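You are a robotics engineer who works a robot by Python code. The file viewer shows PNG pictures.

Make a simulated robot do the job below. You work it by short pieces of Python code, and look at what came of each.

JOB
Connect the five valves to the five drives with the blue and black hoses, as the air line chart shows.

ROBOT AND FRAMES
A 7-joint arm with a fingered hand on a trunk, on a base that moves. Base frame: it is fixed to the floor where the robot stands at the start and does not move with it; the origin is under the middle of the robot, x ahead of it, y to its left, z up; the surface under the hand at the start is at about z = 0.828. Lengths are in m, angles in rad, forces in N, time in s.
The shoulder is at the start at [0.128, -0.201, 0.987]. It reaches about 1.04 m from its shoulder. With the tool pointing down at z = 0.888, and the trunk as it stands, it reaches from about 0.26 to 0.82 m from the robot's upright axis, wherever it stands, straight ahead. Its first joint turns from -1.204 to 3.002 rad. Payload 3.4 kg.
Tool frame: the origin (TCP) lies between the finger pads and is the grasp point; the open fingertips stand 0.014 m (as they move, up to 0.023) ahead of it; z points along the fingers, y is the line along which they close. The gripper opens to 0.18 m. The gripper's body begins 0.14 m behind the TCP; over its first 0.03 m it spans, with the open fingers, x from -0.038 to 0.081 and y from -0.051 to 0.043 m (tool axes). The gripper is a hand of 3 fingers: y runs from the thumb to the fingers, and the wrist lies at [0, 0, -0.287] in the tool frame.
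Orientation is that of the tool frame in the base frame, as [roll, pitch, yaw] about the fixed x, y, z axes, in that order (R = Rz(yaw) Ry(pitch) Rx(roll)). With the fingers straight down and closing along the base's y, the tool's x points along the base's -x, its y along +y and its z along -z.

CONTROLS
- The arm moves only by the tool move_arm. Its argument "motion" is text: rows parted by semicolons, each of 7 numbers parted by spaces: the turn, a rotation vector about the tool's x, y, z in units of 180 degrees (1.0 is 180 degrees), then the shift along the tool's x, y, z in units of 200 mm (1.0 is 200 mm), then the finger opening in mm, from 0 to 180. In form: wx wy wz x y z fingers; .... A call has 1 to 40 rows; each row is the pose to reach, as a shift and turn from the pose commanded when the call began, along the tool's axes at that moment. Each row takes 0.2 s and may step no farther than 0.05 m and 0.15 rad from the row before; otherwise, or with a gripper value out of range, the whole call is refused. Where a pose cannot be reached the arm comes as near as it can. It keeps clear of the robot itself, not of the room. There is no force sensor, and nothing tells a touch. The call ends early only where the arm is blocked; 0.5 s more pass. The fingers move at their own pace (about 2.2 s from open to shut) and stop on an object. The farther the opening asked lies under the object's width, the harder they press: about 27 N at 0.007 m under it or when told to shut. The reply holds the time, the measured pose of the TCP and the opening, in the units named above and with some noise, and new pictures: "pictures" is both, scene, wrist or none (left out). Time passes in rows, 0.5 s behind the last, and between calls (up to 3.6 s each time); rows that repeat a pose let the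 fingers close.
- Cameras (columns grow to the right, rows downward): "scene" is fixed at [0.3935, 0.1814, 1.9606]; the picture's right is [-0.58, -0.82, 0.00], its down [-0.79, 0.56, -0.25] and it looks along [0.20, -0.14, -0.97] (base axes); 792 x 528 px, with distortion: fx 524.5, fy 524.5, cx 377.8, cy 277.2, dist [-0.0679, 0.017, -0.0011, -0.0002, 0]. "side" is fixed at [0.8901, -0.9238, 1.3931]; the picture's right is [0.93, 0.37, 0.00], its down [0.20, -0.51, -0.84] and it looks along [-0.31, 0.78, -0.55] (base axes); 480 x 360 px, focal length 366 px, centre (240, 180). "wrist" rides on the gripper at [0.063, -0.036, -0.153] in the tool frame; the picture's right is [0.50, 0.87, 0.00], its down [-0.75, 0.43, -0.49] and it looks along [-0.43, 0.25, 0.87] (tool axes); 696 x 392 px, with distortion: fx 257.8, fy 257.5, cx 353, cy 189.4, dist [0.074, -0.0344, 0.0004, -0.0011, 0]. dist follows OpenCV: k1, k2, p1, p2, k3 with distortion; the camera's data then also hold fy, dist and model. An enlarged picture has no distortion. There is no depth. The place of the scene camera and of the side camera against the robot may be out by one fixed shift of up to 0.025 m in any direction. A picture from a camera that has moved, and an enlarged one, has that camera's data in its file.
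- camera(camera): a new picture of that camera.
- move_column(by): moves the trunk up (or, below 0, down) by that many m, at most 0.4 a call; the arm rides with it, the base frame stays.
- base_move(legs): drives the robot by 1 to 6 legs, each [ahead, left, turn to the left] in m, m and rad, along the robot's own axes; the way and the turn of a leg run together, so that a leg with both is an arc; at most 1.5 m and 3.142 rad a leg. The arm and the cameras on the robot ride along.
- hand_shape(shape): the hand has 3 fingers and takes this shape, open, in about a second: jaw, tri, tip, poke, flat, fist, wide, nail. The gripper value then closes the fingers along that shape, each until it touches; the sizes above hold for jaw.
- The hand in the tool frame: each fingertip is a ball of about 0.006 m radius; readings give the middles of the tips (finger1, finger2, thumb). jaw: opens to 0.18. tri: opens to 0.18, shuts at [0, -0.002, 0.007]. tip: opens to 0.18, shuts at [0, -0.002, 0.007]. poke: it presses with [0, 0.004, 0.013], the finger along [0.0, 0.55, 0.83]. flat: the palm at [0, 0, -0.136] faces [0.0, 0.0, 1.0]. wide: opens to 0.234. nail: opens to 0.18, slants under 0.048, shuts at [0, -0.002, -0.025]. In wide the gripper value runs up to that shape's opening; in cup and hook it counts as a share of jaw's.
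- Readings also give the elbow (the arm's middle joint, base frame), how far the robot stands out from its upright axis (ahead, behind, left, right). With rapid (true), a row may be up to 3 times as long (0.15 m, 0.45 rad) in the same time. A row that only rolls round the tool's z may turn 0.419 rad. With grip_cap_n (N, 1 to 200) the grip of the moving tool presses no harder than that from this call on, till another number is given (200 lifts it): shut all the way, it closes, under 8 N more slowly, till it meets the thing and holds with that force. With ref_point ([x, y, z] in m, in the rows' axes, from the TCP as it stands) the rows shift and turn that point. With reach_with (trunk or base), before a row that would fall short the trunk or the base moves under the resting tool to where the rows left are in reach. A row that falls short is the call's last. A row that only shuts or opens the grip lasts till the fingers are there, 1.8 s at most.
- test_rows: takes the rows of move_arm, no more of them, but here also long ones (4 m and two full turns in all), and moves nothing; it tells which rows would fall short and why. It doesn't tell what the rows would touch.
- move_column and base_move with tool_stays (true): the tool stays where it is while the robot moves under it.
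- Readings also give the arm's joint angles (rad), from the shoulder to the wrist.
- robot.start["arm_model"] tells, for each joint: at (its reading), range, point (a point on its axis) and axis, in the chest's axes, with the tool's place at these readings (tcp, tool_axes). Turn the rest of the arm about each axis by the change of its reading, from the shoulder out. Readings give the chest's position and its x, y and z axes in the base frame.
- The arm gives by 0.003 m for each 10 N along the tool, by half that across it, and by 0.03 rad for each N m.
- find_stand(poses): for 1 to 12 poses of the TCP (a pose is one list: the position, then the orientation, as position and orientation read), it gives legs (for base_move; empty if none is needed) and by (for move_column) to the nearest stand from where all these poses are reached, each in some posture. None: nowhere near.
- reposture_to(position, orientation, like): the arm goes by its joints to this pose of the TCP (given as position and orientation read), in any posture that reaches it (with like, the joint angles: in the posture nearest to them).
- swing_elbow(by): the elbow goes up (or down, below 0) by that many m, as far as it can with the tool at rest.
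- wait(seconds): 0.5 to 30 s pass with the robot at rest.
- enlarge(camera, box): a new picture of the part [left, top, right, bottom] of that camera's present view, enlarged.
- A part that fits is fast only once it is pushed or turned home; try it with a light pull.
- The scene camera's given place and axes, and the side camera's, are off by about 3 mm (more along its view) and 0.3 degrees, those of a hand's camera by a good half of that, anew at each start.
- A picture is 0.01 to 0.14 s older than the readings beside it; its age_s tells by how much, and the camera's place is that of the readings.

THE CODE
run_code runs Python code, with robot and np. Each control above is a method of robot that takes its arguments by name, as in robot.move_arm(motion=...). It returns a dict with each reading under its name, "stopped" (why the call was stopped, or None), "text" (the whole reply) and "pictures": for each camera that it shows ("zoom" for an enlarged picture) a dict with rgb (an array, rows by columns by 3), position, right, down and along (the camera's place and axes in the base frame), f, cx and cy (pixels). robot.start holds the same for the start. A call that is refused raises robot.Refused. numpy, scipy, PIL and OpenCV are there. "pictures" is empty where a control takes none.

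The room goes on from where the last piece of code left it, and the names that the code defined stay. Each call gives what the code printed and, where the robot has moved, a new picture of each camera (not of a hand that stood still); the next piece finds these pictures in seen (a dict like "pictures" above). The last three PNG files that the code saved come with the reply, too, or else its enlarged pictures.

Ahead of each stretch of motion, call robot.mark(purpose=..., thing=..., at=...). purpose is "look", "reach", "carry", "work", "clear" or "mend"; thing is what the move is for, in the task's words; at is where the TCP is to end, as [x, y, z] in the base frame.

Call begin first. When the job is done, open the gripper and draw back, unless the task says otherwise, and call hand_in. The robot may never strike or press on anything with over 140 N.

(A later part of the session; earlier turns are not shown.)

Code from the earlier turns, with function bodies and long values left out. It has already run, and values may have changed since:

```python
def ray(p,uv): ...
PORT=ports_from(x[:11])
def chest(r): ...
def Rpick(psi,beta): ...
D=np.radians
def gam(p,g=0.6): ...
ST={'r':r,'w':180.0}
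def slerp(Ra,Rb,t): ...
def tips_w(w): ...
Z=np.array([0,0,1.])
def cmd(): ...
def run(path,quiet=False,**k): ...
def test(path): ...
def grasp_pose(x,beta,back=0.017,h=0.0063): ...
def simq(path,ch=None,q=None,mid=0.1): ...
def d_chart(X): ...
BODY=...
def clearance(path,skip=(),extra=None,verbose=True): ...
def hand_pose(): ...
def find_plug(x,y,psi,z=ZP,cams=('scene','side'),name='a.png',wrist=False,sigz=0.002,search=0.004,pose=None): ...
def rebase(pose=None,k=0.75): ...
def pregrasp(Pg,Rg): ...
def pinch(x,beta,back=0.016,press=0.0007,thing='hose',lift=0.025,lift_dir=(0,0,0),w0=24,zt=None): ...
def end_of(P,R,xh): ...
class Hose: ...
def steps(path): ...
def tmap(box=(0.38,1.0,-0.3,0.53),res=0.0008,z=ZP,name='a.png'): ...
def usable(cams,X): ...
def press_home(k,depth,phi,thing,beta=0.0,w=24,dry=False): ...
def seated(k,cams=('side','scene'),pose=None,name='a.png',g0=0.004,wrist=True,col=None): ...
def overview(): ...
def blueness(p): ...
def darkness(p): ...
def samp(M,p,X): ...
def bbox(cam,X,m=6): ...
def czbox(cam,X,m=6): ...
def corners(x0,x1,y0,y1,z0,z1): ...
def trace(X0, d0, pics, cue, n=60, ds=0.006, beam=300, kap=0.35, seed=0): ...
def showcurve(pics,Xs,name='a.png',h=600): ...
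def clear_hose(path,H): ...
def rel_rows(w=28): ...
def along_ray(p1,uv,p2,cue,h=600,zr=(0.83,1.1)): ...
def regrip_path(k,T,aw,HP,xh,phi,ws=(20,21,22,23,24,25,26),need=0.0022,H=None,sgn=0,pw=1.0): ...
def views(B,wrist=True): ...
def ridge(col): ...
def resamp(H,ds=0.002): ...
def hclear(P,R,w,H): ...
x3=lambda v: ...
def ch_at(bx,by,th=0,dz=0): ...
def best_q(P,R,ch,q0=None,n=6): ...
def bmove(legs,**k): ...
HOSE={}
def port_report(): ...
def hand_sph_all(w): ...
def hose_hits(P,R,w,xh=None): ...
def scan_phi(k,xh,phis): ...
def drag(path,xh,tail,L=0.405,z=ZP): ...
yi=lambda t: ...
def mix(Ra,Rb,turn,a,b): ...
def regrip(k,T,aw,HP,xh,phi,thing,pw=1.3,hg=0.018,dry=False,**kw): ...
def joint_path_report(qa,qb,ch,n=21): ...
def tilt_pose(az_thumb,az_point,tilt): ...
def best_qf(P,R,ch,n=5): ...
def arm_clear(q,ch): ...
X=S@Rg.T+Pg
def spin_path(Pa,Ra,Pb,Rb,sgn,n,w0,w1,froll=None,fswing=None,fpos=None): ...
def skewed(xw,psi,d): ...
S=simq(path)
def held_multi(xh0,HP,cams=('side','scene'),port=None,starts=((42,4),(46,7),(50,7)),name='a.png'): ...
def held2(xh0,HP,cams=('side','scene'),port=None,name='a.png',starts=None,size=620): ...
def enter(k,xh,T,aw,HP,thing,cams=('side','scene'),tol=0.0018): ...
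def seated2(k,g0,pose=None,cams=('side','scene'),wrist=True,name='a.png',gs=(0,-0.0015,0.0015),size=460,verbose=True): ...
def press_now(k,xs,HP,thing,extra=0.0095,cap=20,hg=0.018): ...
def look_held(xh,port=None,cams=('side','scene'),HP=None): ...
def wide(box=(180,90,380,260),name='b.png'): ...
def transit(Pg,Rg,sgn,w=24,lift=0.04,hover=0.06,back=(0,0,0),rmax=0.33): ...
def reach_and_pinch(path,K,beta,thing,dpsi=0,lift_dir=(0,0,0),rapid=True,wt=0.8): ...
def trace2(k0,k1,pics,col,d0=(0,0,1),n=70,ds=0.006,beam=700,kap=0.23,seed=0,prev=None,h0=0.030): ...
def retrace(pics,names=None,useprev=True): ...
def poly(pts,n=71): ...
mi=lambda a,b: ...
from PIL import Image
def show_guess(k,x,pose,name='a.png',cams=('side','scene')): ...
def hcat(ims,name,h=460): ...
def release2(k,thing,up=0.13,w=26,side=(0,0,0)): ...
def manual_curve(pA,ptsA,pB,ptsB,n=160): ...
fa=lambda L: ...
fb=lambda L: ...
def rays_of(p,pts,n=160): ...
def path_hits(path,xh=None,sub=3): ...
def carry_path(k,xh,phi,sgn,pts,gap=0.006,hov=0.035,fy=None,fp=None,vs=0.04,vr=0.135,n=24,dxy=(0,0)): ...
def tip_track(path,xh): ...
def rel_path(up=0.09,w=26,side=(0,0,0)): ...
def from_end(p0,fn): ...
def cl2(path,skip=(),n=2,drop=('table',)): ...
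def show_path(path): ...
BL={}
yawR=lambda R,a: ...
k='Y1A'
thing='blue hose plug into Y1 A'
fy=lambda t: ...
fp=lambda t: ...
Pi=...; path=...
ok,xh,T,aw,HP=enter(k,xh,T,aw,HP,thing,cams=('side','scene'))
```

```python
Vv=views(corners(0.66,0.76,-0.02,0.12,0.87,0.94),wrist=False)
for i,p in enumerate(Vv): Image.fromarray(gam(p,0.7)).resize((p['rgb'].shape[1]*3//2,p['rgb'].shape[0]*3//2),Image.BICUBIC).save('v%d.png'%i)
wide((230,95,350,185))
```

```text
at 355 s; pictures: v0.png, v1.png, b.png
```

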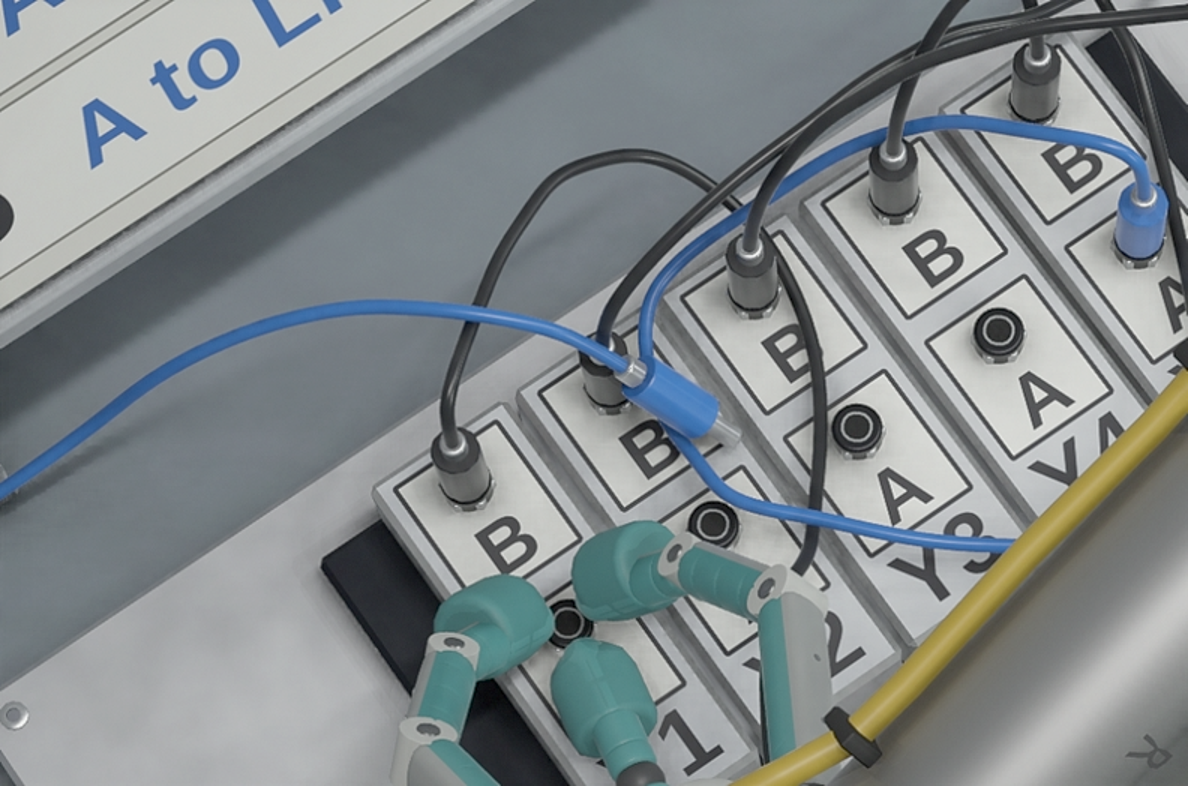

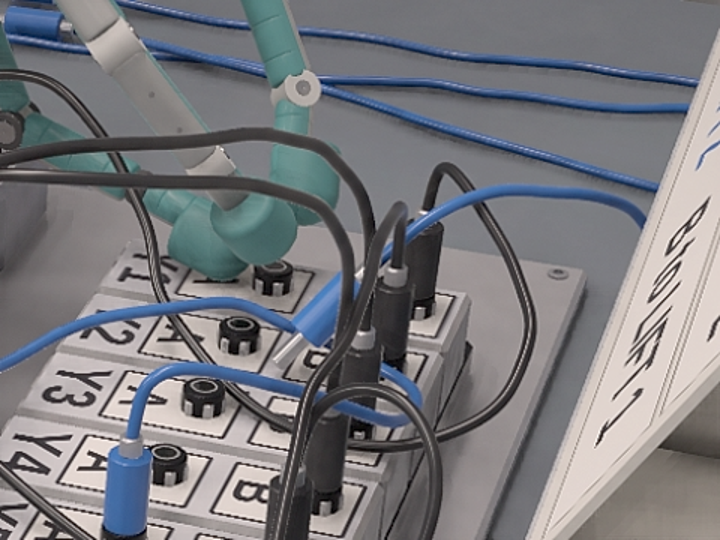

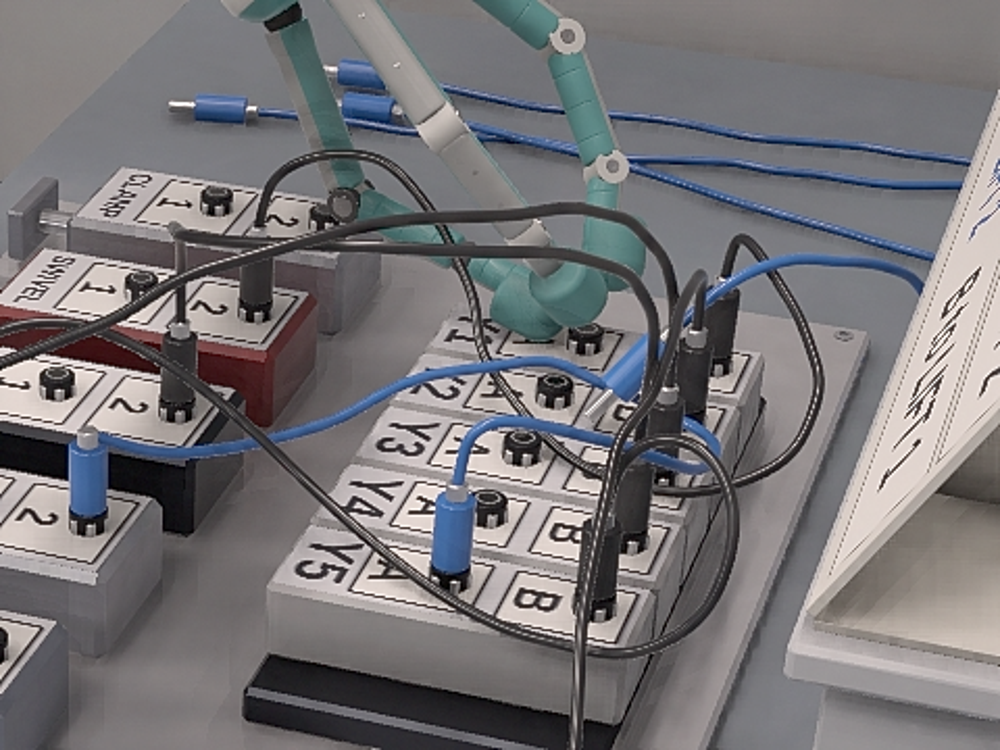

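```python
tmap((0.70,1.0,0.2,0.5),res=0.0004,name='c.png')
Kt=find_plug(0.915,0.378,D(52),cams=('scene',),name='b.png',sigz=0.0002,search=0.012); print(Kt)
```

```text
plug [0.9159 0.3769 0.8265] psi 56.6 pitch -0.1 [(96, 35)]
[ 0.9159  0.3769  0.8265  0.9871 -0.0022]
at 355 s; pictures: c.png, b.png
```

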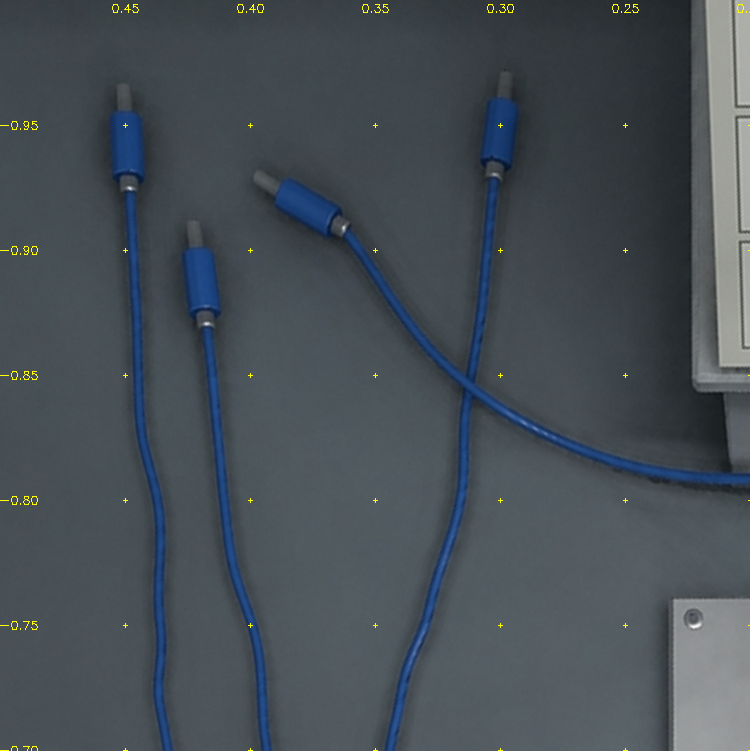

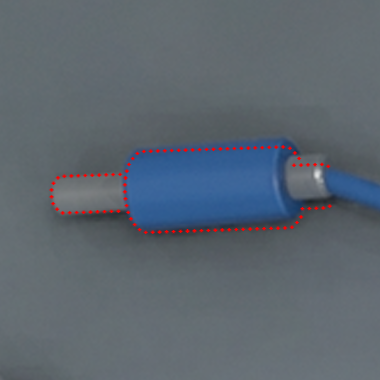

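```python
Kt=find_plug(0.9172,0.3768,D(61),cams=('scene',),name='b.png',sigz=0.0002,search=0.002); print(Kt)
pics=views(corners(0.64,0.93,-0.02,0.40,0.82,0.96),wrist=False)
for i,p in enumerate(pics): Image.fromarray(gam(p,0.7)).resize((p['rgb'].shape[1]*3//2,p['rgb'].shape[0]*3//2),Image.BICUBIC).save('v%d.png'%i)
# dropped plug from the two close views
def tri2(pA,uA,pB,uB):
    a=np.ravel(ray(pA,uA)); b=np.ravel(ray(pB,uB)); oa=np.array(pA['position']); ob=np.array(pB['position'])
    t=np.linalg.lstsq(np.c_[a,-b],ob-oa,rcond=None)[0]; X1=oa+t[0]*a; X2=ob+t[1]*b
    return (X1+X2)/2, np.linalg.norm(X1-X2)
print('tip',tri2(Vv[0],np.array([735,438])/1.5,Vv[1],np.array([280,364])/1.5))
print('collar',tri2(Vv[0],np.array([625,368])/1.5,Vv[1],np.array([360,272])/1.5))
```

```text
plug [0.9168 0.3766 0.8265] psi 59.4 pitch -0.2 [(95, 90)]
[ 0.9168  0.3766  0.8265  1.0372 -0.0027]
tip (array([0.6907, 0.0251, 0.8757]), np.float64(0.0014799871994592992))
collar (array([0.7121, 0.0411, 0.9055]), np.float64(0.0026420498086262914))
at 355 s; pictures: b.png, v0.png, v1.png
```

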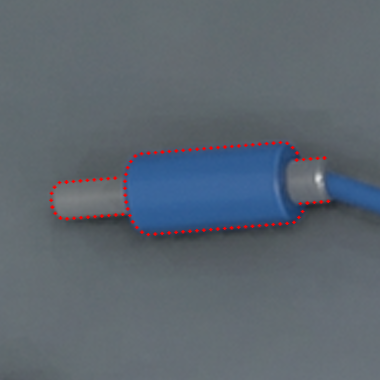

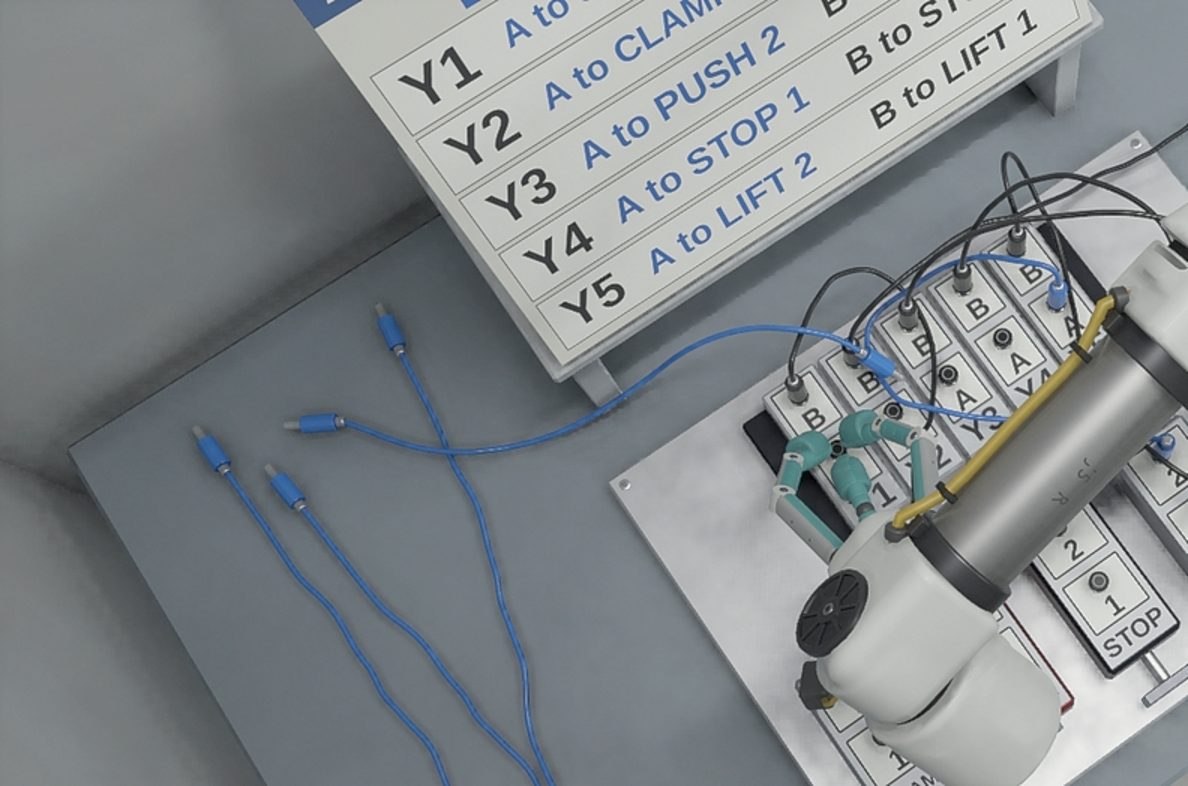

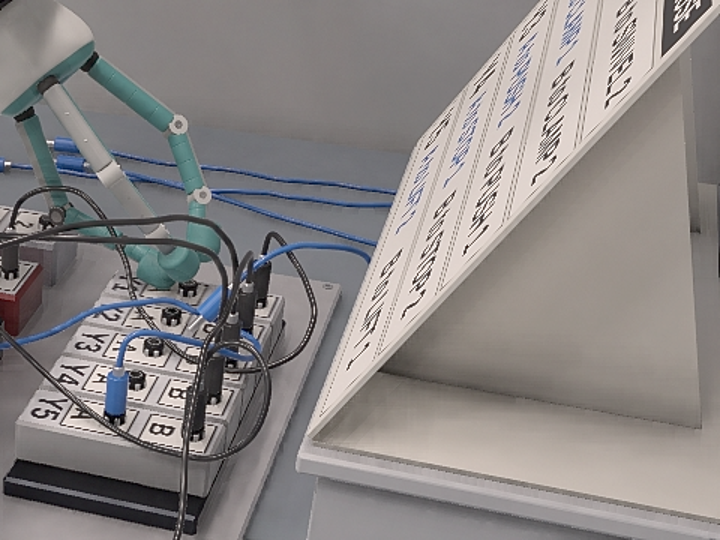

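```python
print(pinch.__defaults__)
d=list(pinch.__defaults__); d[1]=0.0015; pinch.__defaults__=tuple(d)
Pc,Rc=cmd()[:2]
p0=[(Pc+np.array([-0.001,0.002,0.02]),Rc,16),(Pc+np.array([-0.002,0.008,0.06]),Rc,20),(Pc+np.array([0.0,0.025,0.10]),Rc,22)]
K=Kt; beta=D(47); Pg,Rg=grasp_pose(x3(K),beta)
p1=from_end(p0,lambda:transit(Pg,Rg,+1,lift=0.07,hover=0.06))
HOSE['p']=poly(np.array([(0.712,0.041,0.9055),(0.735,0.07,0.93),(0.76,0.11,0.93),(0.78,0.16,0.89),(0.80,0.22,0.84),(0.83,0.29,0.825),(0.905,0.358,0.8265)]))
show_path(p0+p1); path_hits(p0+p1); test(p0+p1)
clearance(p0+p1+[(Pg,Rg,24)],extra={'Q':[0.887,0.421,D(6)],'R':x3(BL['Rfar'])})
```

```text
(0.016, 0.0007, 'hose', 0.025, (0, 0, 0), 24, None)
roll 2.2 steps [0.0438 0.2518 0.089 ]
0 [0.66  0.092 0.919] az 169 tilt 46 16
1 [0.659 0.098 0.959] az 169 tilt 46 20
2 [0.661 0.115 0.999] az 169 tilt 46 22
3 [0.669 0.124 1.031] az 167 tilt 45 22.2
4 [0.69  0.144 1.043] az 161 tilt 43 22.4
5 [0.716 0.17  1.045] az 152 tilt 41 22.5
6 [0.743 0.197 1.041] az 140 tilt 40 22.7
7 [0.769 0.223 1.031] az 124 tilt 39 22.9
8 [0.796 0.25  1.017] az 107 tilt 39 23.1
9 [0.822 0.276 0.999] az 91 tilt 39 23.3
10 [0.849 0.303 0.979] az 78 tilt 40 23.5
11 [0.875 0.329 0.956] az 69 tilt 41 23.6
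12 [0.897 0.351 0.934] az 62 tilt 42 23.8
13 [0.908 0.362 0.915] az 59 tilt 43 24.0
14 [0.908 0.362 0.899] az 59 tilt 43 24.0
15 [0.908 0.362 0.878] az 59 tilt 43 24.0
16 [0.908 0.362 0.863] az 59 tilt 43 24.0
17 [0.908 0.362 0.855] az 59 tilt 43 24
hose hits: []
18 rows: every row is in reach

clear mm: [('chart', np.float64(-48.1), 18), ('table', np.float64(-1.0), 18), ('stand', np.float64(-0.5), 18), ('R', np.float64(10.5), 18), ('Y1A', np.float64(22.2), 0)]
at 355 s; pictures: scene, wrist, side
```

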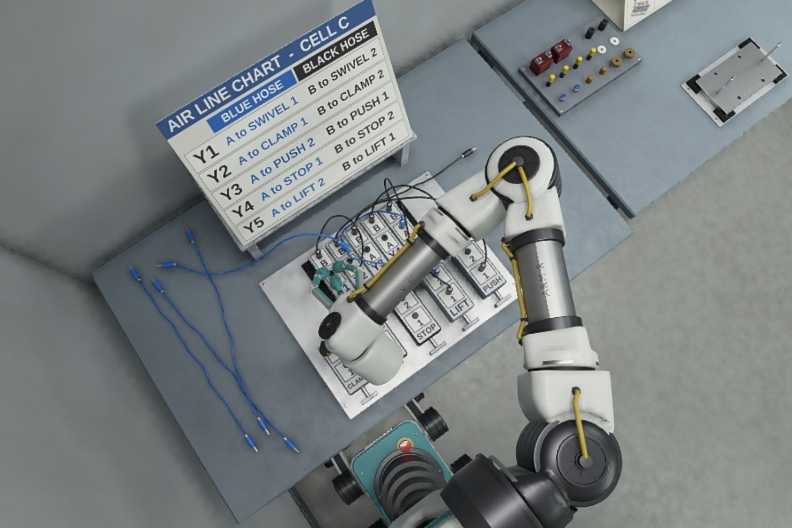

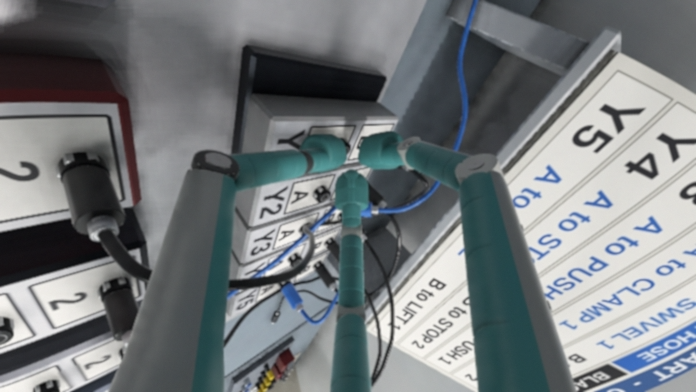

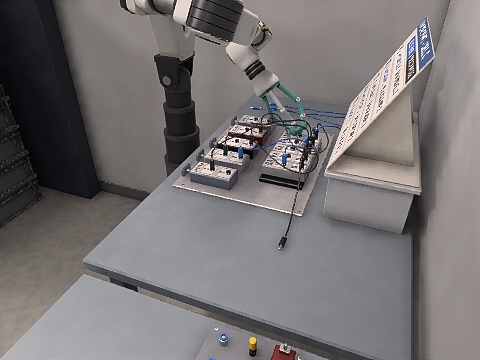

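```python
for z in (0.92,0.95,0.98,1.02,1.06,1.1,1.15,1.2,1.25):
    xs_=np.linspace(0.7,1.05,351); d_=d_chart(np.c_[xs_,0*xs_,0*xs_+z]); i=np.argmax(d_<=0.0005); print(z,round(xs_[i],3),end='; ')
print(); print(BODY)
for b in (47,52,57,62):
    print(b,[(sk,cl2([(*grasp_pose([K[0],K[1],K[3]+D(sk)],D(b)),24)],n=1)[0]) for sk in (0,-8,-14,-20,-26,-32)])
S=np.array(BODY); X=Pg+S[:,:3]@Rg.T
print(np.c_[S,X,d_chart(X)-S[:,3]])
```

```text
0.92 0.855; 0.95 0.803; 0.98 0.814; 1.02 0.838; 1.06 0.861; 1.1 0.884; 1.15 0.914; 1.2 0.943; 1.25 0.7; 
[((0, 0, -0.165), 0.03), ((0, 0, -0.21), 0.04), ((0, 0, -0.25), 0.066), ((0, 0, -0.29), 0.072), ((0.066, -0.038, -0.165), 0.02), ((0.045, -0.026, -0.17), 0.012), ((np.float64(0.028578838324886478), np.float64(0.016499999999999997), -0.157), 0.02), ((np.float64(-0.028578838324886478), np.float64(0.016499999999999997), -0.157), 0.02), ((np.float64(-6.062001655779398e-18), np.float64(-0.033), -0.157), 0.02)]
47 [(0, ('chart', -48)), (-8, ('chart', -27)), (-14, ('chart', -10)), (-20, ('chart', 7)), (-26, ('chart', 25)), (-32, ('chart', 42))]
52 [(0, ('chart', -36)), (-8, ('chart', -17)), (-14, ('chart', -2)), (-20, ('chart', 13)), (-26, ('chart', 29)), (-32, ('chart', 45))]
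57 [(0, ('chart', -29)), (-8, ('chart', -9)), (-14, ('chart', 7)), (-20, ('chart', 21)), (-26, ('chart', 35)), (-32, ('chart', 49))]
62 [(0, ('chart', -16)), (-8, ('chart', 0)), (-14, ('chart', 14)), (-20, ('chart', 27)), (-26, ('chart', 41)), (-32, ('chart', 53))]
Traceback (most recent call last):
  File "code255", line 6, in <module>
    S=np.array(BODY); X=Pg+S[:,:3]@Rg.T
ValueError: setting an array element with a sequence. The requested array has an inhomogeneous shape after 2 dimensions. The detected shape was (9, 2) + inhomogeneous part.
at 355 s; pictures: none, as the robot has not moved
```

```python
print(tips_w(24),tips_w(32))
u=lambda a:np.array([np.cos(a),np.sin(a),0.0])
beta=D(48); az=D(30); Rn=Rpick(az,beta); wn=32
stem=np.array([K[0],K[1],0.8265])+u(K[3])*0.0195
f2=np.array(tips_w(wn))[1]
t0=stem+u(K[3]+np.pi/2)*0.0145; t0[2]=0.82+0.0063+0.002
Pn0=t0-Rn@f2; Pn1=Pn0+u(D(47-90))*0.0185
Pk,Rk=grasp_pose([K[0]+0.002,K[1]-0.003,D(34)],beta)
Pp=pregrasp(Pk,Rk); print(Pp)
p1=from_end(p0,lambda:transit(Pn0,Rn,+1,w=wn,lift=0.07,hover=0.05))
ex={'P':x3(K),'Q':[0.887,0.421,D(6)],'R':x3(BL['Rfar'])}
show_path(p1); path_hits(p0+p1); test(p0+p1+[(Pn0,Rn,wn),(Pn1,Rn,wn)])
clearance(p0+p1,extra=ex); clearance([(Pn0,Rn,wn)],extra=ex); clearance([(Pn1,Rn,wn)],extra=ex)
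```

```text
[[ 0.0156  0.009   0.0068]
 [-0.0156  0.009   0.0068]
 [-0.     -0.018   0.0068]] [[ 0.0191  0.011   0.0068]
 [-0.0191  0.011   0.0068]
 [-0.     -0.022   0.0068]]
[0.9053 0.3645 0.8555]
roll 2.6 steps [0.0421 0.2606 0.0483]
0 [0.668 0.123 1.029] az 166 tilt 46 22.8
1 [0.686 0.141 1.041] az 160 tilt 45 23.7
2 [0.711 0.167 1.044] az 150 tilt 44 24.5
3 [0.736 0.193 1.041] az 137 tilt 43 25.3
4 [0.761 0.219 1.034] az 120 tilt 43 26.2
5 [0.786 0.245 1.022] az 101 tilt 42 27.0
6 [0.812 0.271 1.007] az 82 tilt 42 27.8
7 [0.837 0.298 0.989] az 65 tilt 42 28.7
8 [0.862 0.324 0.969] az 52 tilt 42 29.5
9 [0.887 0.35  0.948] az 41 tilt 42 30.3
10 [0.906 0.369 0.928] az 34 tilt 42 31.2
11 [0.916 0.38  0.91 ] az 30 tilt 42 32.0
12 [0.916 0.38  0.89 ] az 30 tilt 42 32.0
13 [0.916 0.38  0.87 ] az 30 tilt 42 32.0
14 [0.916 0.38  0.86 ] az 30 tilt 42 32
hose hits: []
20 rows: every row is in reach

clear mm: [('P', np.float64(12.3), 17), ('table', np.float64(21.7), 17), ('Y1A', np.float64(22.2), 0), ('Q', np.float64(22.7), 17), ('valves', np.float64(28.1), 0)]
clear mm: [('table', np.float64(2.3), 0), ('P', np.float64(5.1), 0), ('Q', np.float64(7.6), 0), ('R', np.float64(25.8), 0), ('chart', np.float64(39.8), 0)]
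clear mm: [('P', np.float64(-6.0), 0), ('table', np.float64(2.3), 0), ('R', np.float64(11.9), 0), ('Q', np.float64(19.1), 0), ('chart', np.float64(23.1), 0)]
at 355 s; pictures: scene, wrist, side
```

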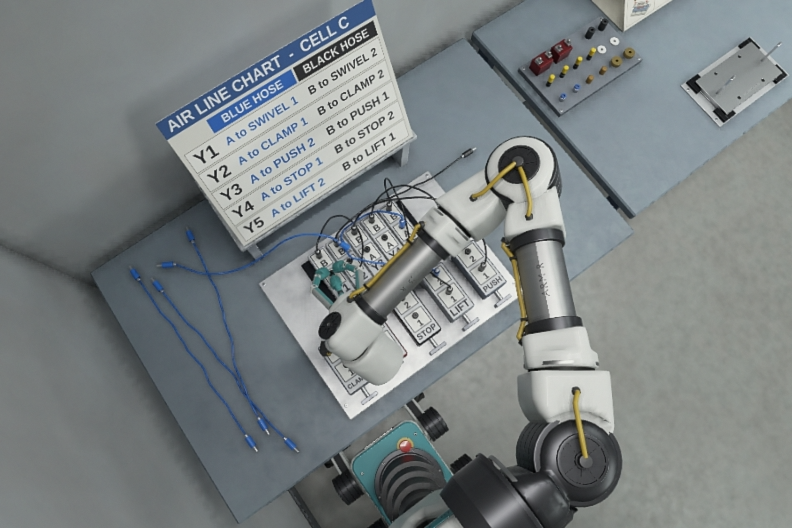

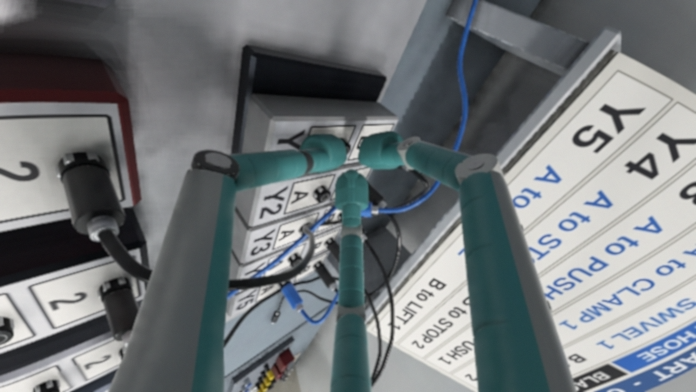

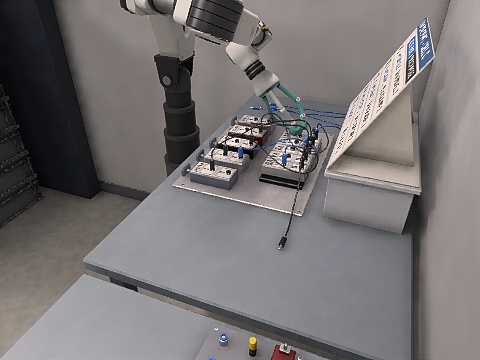

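```python
robot.mark(purpose='mend',thing='free end of the blue hose whose other plug slipped',at=list(map(float,p1[-1][0])))
run(p0+p1,rapid=True,grip_cap_n=5)
xw=find_plug(K[0],K[1],K[3],cams=(),wrist=True,sigz=0.0001,search=0.003,name='c.png'); print(xw, hand_pose()[0]-cmd()[0])
```

```text
t 359.3 pos [0.9147, 0.3831, 0.8594] ori [-2.408, 0.006, -1.043] w 0.0296 stopped None
 tips [[0.0193, 0.0107, 0.0081], [-0.0191, 0.0113, 0.0082], [-0.0005, -0.0218, 0.008]] 
 q [1.056, 0.131, -1.107, 1.107, -2.468, 0.939, 0.382] elbow [0.533, -0.0015, 1.0896] chest [0.178, 0.2151, 1.2743]
 err mm [-1.8  3.  -0.7] cam [-0.3  3.4 -0.1] rad [0.0055 0.0025 0.0042]
plug [0.9156 0.3759 0.8265] psi 59.4 pitch -0.0 [(64, 61)]
[ 0.9156  0.3759  0.8265  1.036  -0.0005] [-0.0014  0.0037 -0.0002]
at 359 s; pictures: scene, wrist, side, c.png
```

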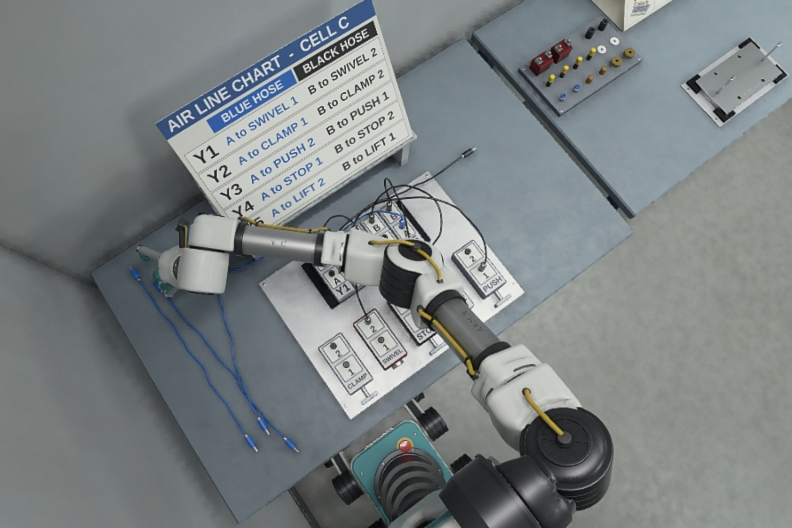

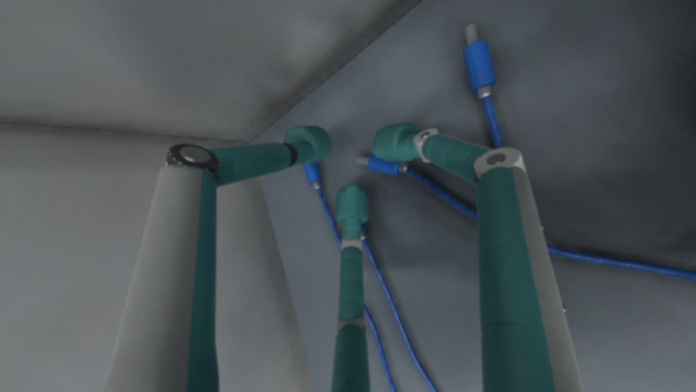

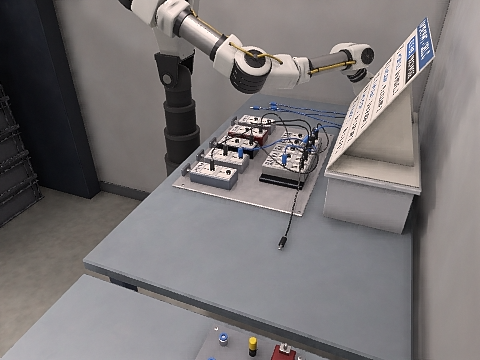

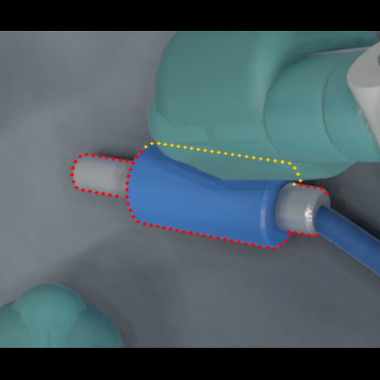

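```python
rebase(k=0.85)
stem=np.array([xw[0],xw[1],0.8265])+u(xw[3])*0.0195
t0=stem+u(xw[3]+np.pi/2)*0.0145; t0[2]=0.82+0.0063+0.0018
Pn0=t0-Rn@f2; Pn1=Pn0+u(D(47-90))*0.0185
Pk,Rk=grasp_pose([xw[0]+0.003,xw[1]-0.004,D(32)],D(47)); Pp=pregrasp(Pk,Rk)
path=[(Pn0+Z*0.008,Rn,wn),(Pn0,Rn,wn)]+[(Pn0+(Pn1-Pn0)*t,Rn,wn) for t in (0.25,0.5,0.75,1.0)]+[(Pn1+u(D(137))*0.003+Z*0.001,Rn,wn),(Pn1+u(D(137))*0.005+Z*0.014,Rn,28),(Pp,Rk,24)]
clearance(path,extra={'Q':[0.887,0.421,D(6)],'R':x3(BL['Rfar'])})
robot.mark(purpose='mend',thing='turn the free blue plug away from the chart',at=list(map(float,Pp)))
run(path)
xw2=find_plug(xw[0]+0.003,xw[1]-0.004,D(36),cams=(),wrist=True,sigz=0.0001,search=0.008,name='c.png'); print(xw2)
```

```text
clear mm: [('table', np.float64(2.1), 1), ('Q', np.float64(7.8), 1), ('R', np.float64(11.4), 5), ('chart', np.float64(22.9), 5), ('stand', np.float64(39.0), 5)]
t 361.7 pos [0.9048, 0.3642, 0.8554] ori [-2.395, -0.005, -1.013] w 0.0234 stopped None
 tips [[0.015, 0.0095, 0.0068], [-0.0151, 0.0092, 0.0067], [-0.0006, -0.0184, 0.0069]] 
 q [1.03, 0.201, -1.114, 1.19, -2.456, 0.923, 0.363] elbow [0.5279, -0.0277, 1.0786] chest [0.1793, 0.2133, 1.2743]
 err mm [0.3 1.1 0.1] cam [1.  1.8 0.8] rad [-0.0063  0.0007 -0.0007]
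plug [0.9251 0.3736 0.8265] psi 34.5 pitch 0.0 [(74, 41)]
[0.9251 0.3736 0.8265 0.6016 0.    ]
at 362 s; pictures: scene, wrist, side, c.png
```

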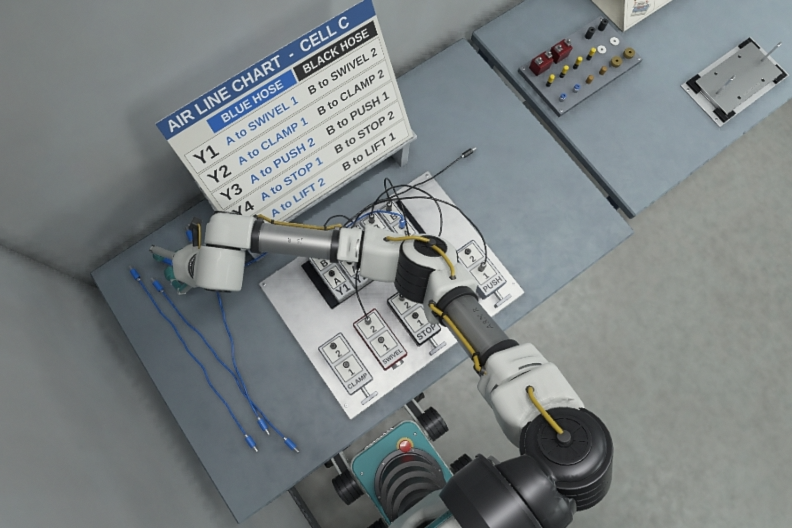

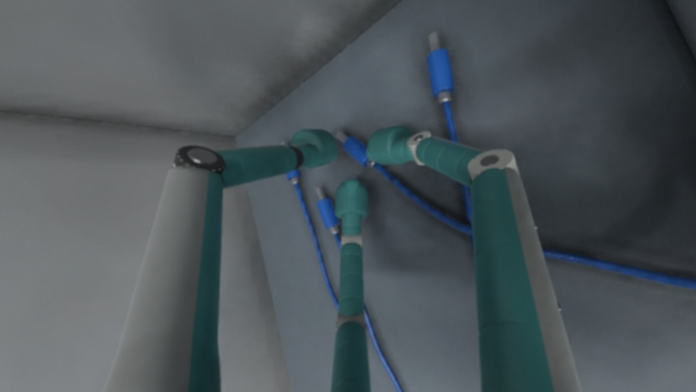

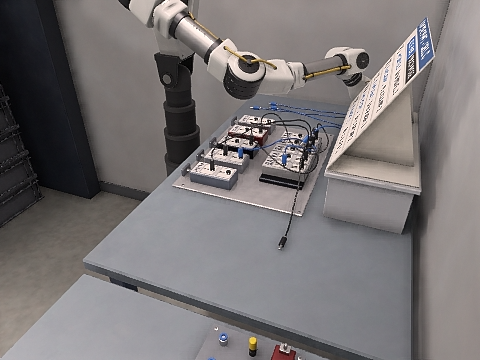

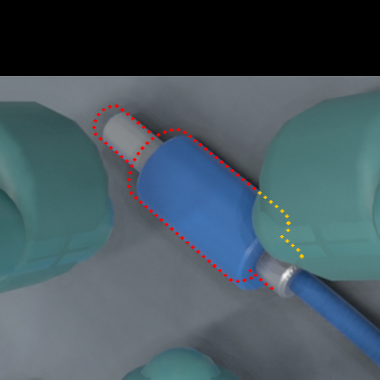

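```python
xw2=find_plug(0.9232,0.3722,D(35),cams=(),wrist=True,sigz=0.0001,search=0.002,name='c.png'); print(xw2)
for sk in (0,-3,-6):
    P_,R_=grasp_pose([xw2[0],xw2[1],xw2[3]+D(sk)],D(47)); clearance([(P_,R_,24)],extra={'Q':[0.887,0.421,D(6)],'R':x3(BL['Rfar'])})
print(arm_clear(np.array(ST['r']['joint angles']),chest(ST['r'])))
```

```text
plug [0.9233 0.3724 0.8266] psi 34.4 pitch -0.0 [(72, 59)]
[ 0.9233  0.3724  0.8266  0.6005 -0.0008]
clear mm: [('table', np.float64(-1.0), 0), ('R', np.float64(14.3), 0), ('chart', np.float64(15.0), 0), ('Q', np.float64(23.5), 0), ('stand', np.float64(24.3), 0)]
clear mm: [('table', np.float64(-1.0), 0), ('R', np.float64(16.1), 0), ('Q', np.float64(21.0), 0), ('chart', np.float64(23.7), 0), ('stand', np.float64(30.6), 0)]
clear mm: [('table', np.float64(-1.0), 0), ('R', np.float64(18.2), 0), ('Q', np.float64(18.6), 0), ('chart', np.float64(32.4), 0), ('stand', np.float64(37.5), 0)]
0.041
at 362 s; pictures: c.png
```

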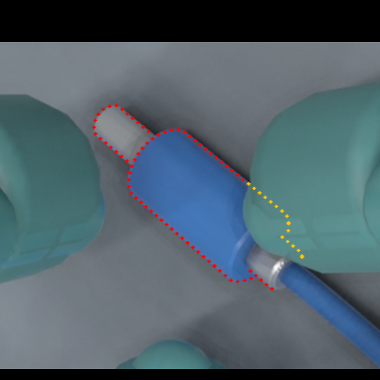

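```python
rebase(k=0.85)
pinch([xw2[0],xw2[1],xw2[3]-D(2)],D(47),thing='blue hose for Y1 A to SWIVEL 1',lift_dir=(-0.006,-0.002,0))
HP=hand_pose()
xh,T,aw,_=held2(np.array([0.001,0.0055,0.0067,D(45),0.0,0.0152]),HP,cams=(),starts=10,size=460)
print(xh)
```

```text
t 363.3 pos [0.9203, 0.3688, 0.8351] ori [-2.388, 0.0, -1.003] w 0.0177 stopped None
 tips [[0.0113, 0.005, 0.005], [-0.0118, 0.0038, 0.006], [0.0, -0.0108, 0.0052]] 
 q [1.025, 0.157, -1.112, 1.066, -2.428, 0.843, 0.291] elbow [0.5297, -0.0128, 1.0801] chest [0.1794, 0.2137, 1.2743]
 err mm [-0.2 -1.8  0.5] cam [ 0.8 -1.3  0.8] rad [ 0.0017 -0.0026  0.0022]
span 0.0231
t 364.7 pos [0.9152, 0.3665, 0.8641] ori [-2.388, 0.0, -1.003] w 0.0177 stopped None
 tips [[0.0111, 0.0051, 0.0063], [-0.0118, 0.0038, 0.006], [0.0, -0.0108, 0.0052]] 
 q [1.045, 0.187, -1.105, 1.152, -2.426, 0.908, 0.326] elbow [0.5288, -0.0265, 1.0865] chest [0.1794, 0.2137, 1.2743]
 err mm [ 0.7 -2.1  3. ] cam [ 0.6 -1.9  1.9] rad [ 0.0017 -0.0026  0.0022]
36 [1.3 5.  6.6] beta 47.1 side -1.7 back 15.2 [0. 0. 0.] [(43, 38)] [0.94   0.382  0.8556] [0.827 0.562 0.005]
35 [1.3 5.  6.6] beta 47.0 side -1.7 back 15.2 [0. 0. 0.] [(43, 37)] [0.9399 0.382  0.8556] [0.826 0.563 0.004]
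34 [1.3 5.1 6.6] beta 46.9 side -1.8 back 15.2 [0. 0. 0.] [(42, 36)] [0.9399 0.382  0.8555] [0.826 0.564 0.001]
[ 0.0013  0.005   0.0066  0.8227 -0.0292  0.0152]
at 365 s; pictures: scene, wrist, side, a.png
```

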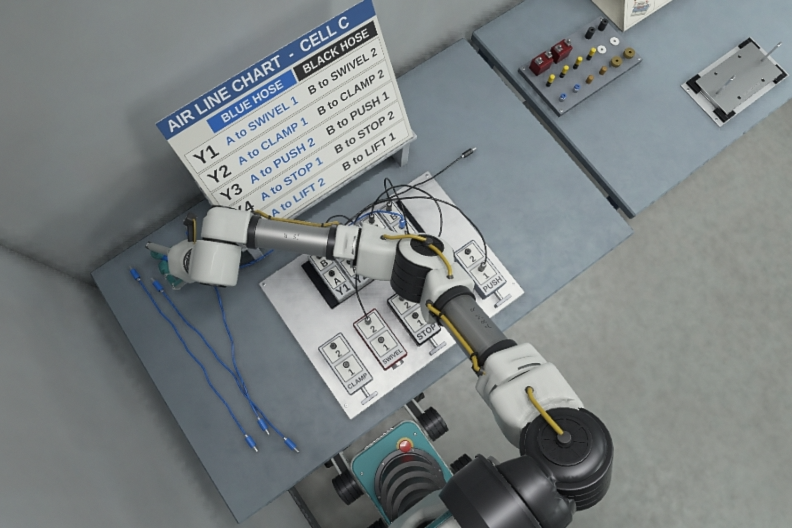

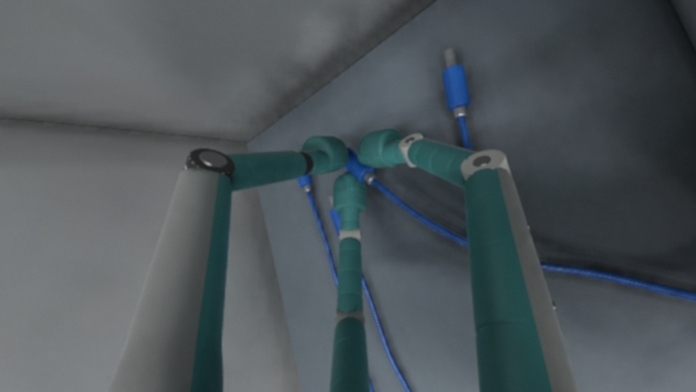

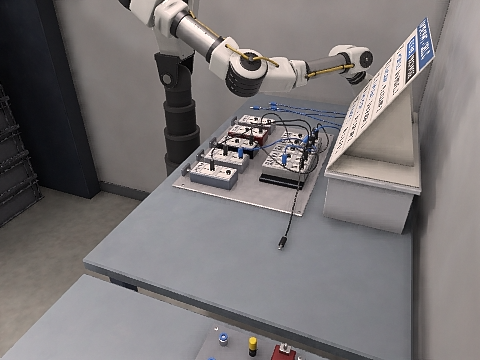

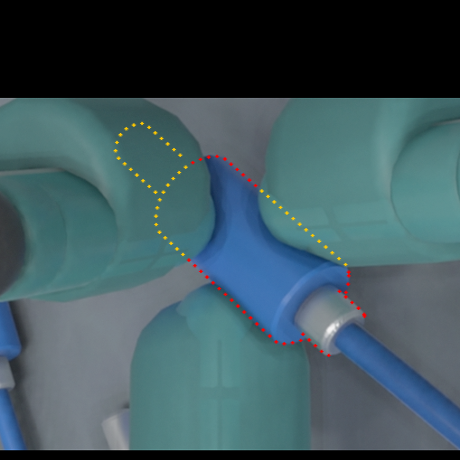

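```python
from scipy.interpolate import CubicSpline
def smooth_path(pts,Rfun,n,w=None,ramp=0.3):
    Q=np.array([cmd()[0]]+[np.array(p,float) for p in pts]); w=ST['w'] if w is None else w
    s=np.r_[0,np.cumsum(np.linalg.norm(np.diff(Q,axis=0),axis=1))]; f=CubicSpline(s/s[-1],Q,bc_type='natural')
    tt=(np.arange(n)+0.5)/n; v=np.minimum(1,np.minimum(tt,1-tt)/ramp); ss=np.cumsum(v)/v.sum()
    return [(f(t),Rfun(t),w) for t in ss]
Pc,Rc=cmd()[:2]
Rv=Rpick(D(55),D(62))
pathA=smooth_path([(0.885,0.375,0.94),(0.825,0.345,1.06),(0.765,0.26,1.19),(0.74,0.15,1.285),(0.735,0.105,1.36),(0.735,0.11,1.42)],lambda t:slerp(Rc,Rv,min(1,t*1.3)),22,ramp=0.22)
show_path(pathA); print(steps(pathA).max(0)); clearance(pathA); test(pathA)
print([round(float(np.linalg.norm(end_of(P,R,xh)[0]-[0.712,0.041,0.9055])),3) for P,R,w in pathA])
```

```text
0 [0.913 0.369 0.865] az 33 tilt 43 9
1 [0.909 0.371 0.877] az 33 tilt 43 9
2 [0.902 0.373 0.896] az 34 tilt 42 9
3 [0.892 0.375 0.923] az 35 tilt 41 9
4 [0.878 0.374 0.957] az 37 tilt 40 9
5 [0.861 0.368 0.992] az 39 tilt 39 9
6 [0.843 0.358 1.026] az 40 tilt 38 9
7 [0.825 0.345 1.06 ] az 42 tilt 37 9
8 [0.808 0.329 1.094] az 44 tilt 36 9
9 [0.792 0.31  1.126] az 45 tilt 34 9
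10 [0.779 0.289 1.157] az 47 tilt 33 9
11 [0.767 0.264 1.185] az 49 tilt 32 9
12 [0.757 0.237 1.211] az 51 tilt 31 9
13 [0.75  0.207 1.236] az 52 tilt 30 9
14 [0.744 0.176 1.261] az 54 tilt 29 9
15 [0.74  0.146 1.289] az 55 tilt 28 9
16 [0.737 0.121 1.321] az 55 tilt 28 9
17 [0.735 0.106 1.355] az 55 tilt 28 9
18 [0.735 0.104 1.383] az 55 tilt 28 9
19 [0.735 0.107 1.403] az 55 tilt 28 9
20 [0.735 0.109 1.416] az 55 tilt 28 9
21 [0.735 0.11  1.42 ] az 55 tilt 28 9
[0.0414 0.0358 0.0262]
clear mm: [('table', np.float64(30.5), 0), ('chart', np.float64(33.4), 0), ('stand', np.float64(50.4), 0), ('wall', np.float64(90.5), 0), ('board', np.float64(143.8), 0)]
22 rows: every row is in reach

[0.375, 0.373, 0.37, 0.366, 0.361, 0.355, 0.348, 0.344, 0.342, 0.343, 0.345, 0.349, 0.354, 0.36, 0.372, 0.39, 0.417, 0.448, 0.476, 0.496, 0.509, 0.513]
at 365 s; pictures: scene, wrist, side
```

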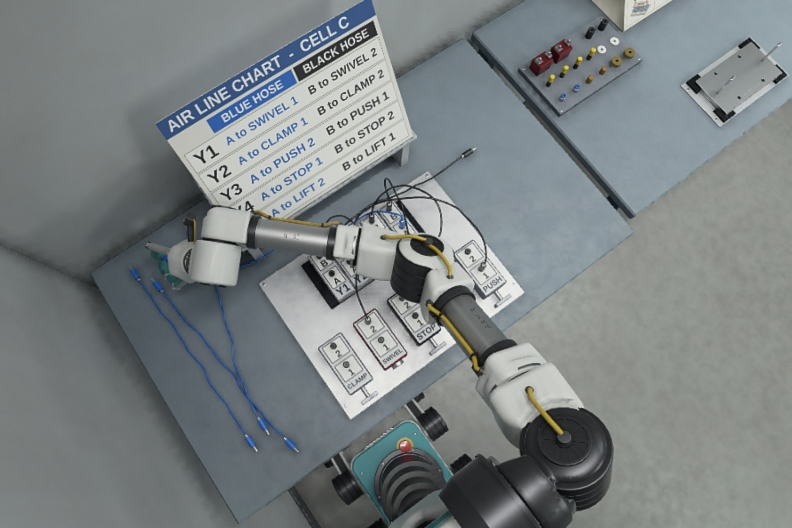

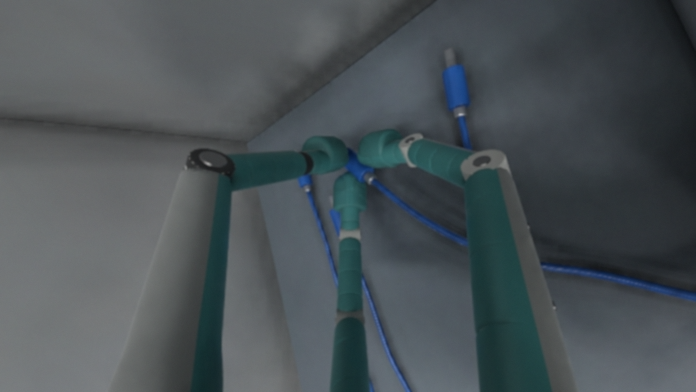

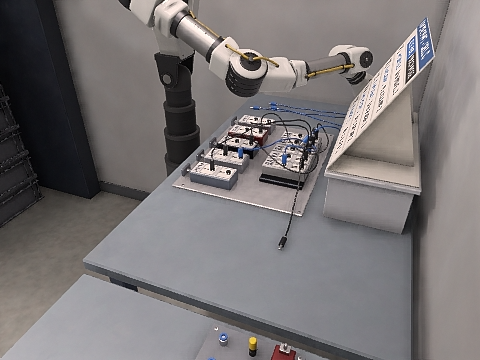

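```python
Rv=Rpick(D(60),D(45))
pathA=smooth_path([(0.885,0.375,0.94),(0.825,0.345,1.06),(0.765,0.26,1.19),(0.74,0.15,1.285),(0.733,0.105,1.36),(0.733,0.11,1.42)],lambda t:slerp(Rc,Rv,min(1,t*1.3)),22,ramp=0.22)
clearance(pathA); test(pathA)
Qs=simq(pathA); print(np.round(Qs[::3],2))
```

```text
clear mm: [('table', np.float64(30.5), 0), ('chart', np.float64(33.2), 0), ('stand', np.float64(50.1), 0), ('wall', np.float64(90.5), 0), ('board', np.float64(143.6), 0)]
22 rows: every row is in reach

[[ 1.12  0.2  -1.23  1.13 -2.34  0.86  0.38  0.    0.54 -0.03  1.11]
 [ 1.31  0.27 -1.43  1.26 -2.17  0.84  0.48  0.    0.56 -0.05  1.17]
 [ 1.46  0.41 -1.43  1.51 -2.    0.94  0.45  0.    0.56 -0.11  1.23]
 [ 1.57  0.59 -1.35  1.7  -1.78  1.03  0.31  0.    0.53 -0.17  1.27]
 [ 1.64  0.78 -1.25  1.76 -1.51  1.13  0.06  0.    0.49 -0.23  1.3 ]
 [ 1.69  0.93 -1.16  1.68 -1.26  1.29 -0.23  0.    0.45 -0.27  1.31]
 [ 1.88  0.92 -1.17  1.51 -1.15  1.45 -0.29  0.    0.44 -0.27  1.36]
 [ 1.97  0.87 -1.21  1.42 -1.12  1.49 -0.29  0.    0.44 -0.26  1.38]]
at 365 s; pictures: scene, wrist, side
```

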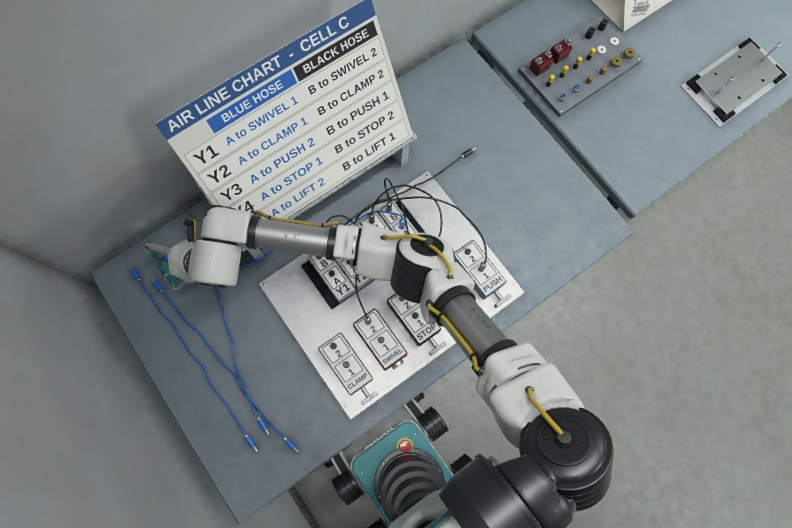

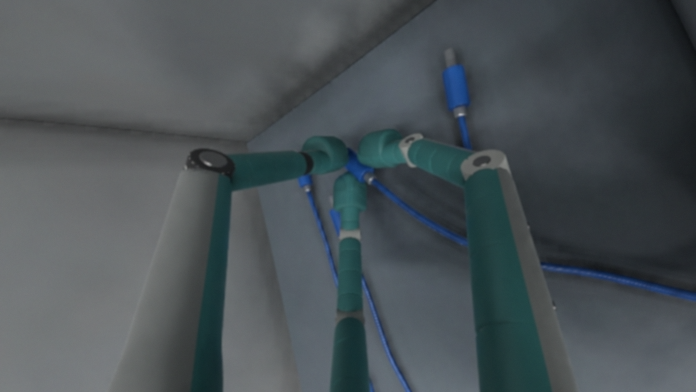

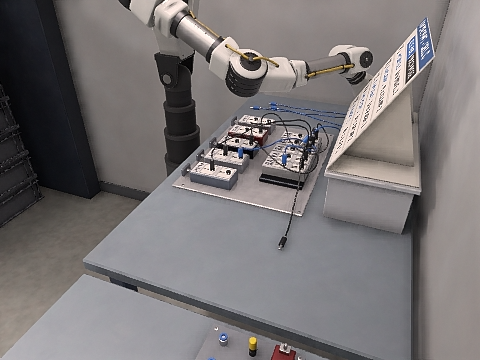

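```python
robot.mark(purpose='mend',thing='lift the slipped blue plug off the valve block by its hose',at=list(map(float,pathA[-1][0])))
run(pathA)
wide((200,0,400,150))
```

```text
t 369.7 pos [0.7333, 0.1049, 1.4218] ori [-2.352, 0.001, -0.522] w 0.0173 stopped None
 tips [[0.0111, 0.0051, 0.0063], [-0.0103, 0.0047, 0.0055], [0.0, -0.0108, 0.0052]] 
 q [1.693, 0.709, -0.682, 1.417, -1.417, 1.761, -0.202] elbow [0.4997, -0.2182, 1.3308] chest [0.1778, 0.211, 1.274]
 err mm [ 0.3 -5.1  1.8] cam [-0.7 -6.3  1.5] rad [ 0.0041 -0.0012  0.0016]
at 370 s; pictures: scene, wrist, side, b.png
```

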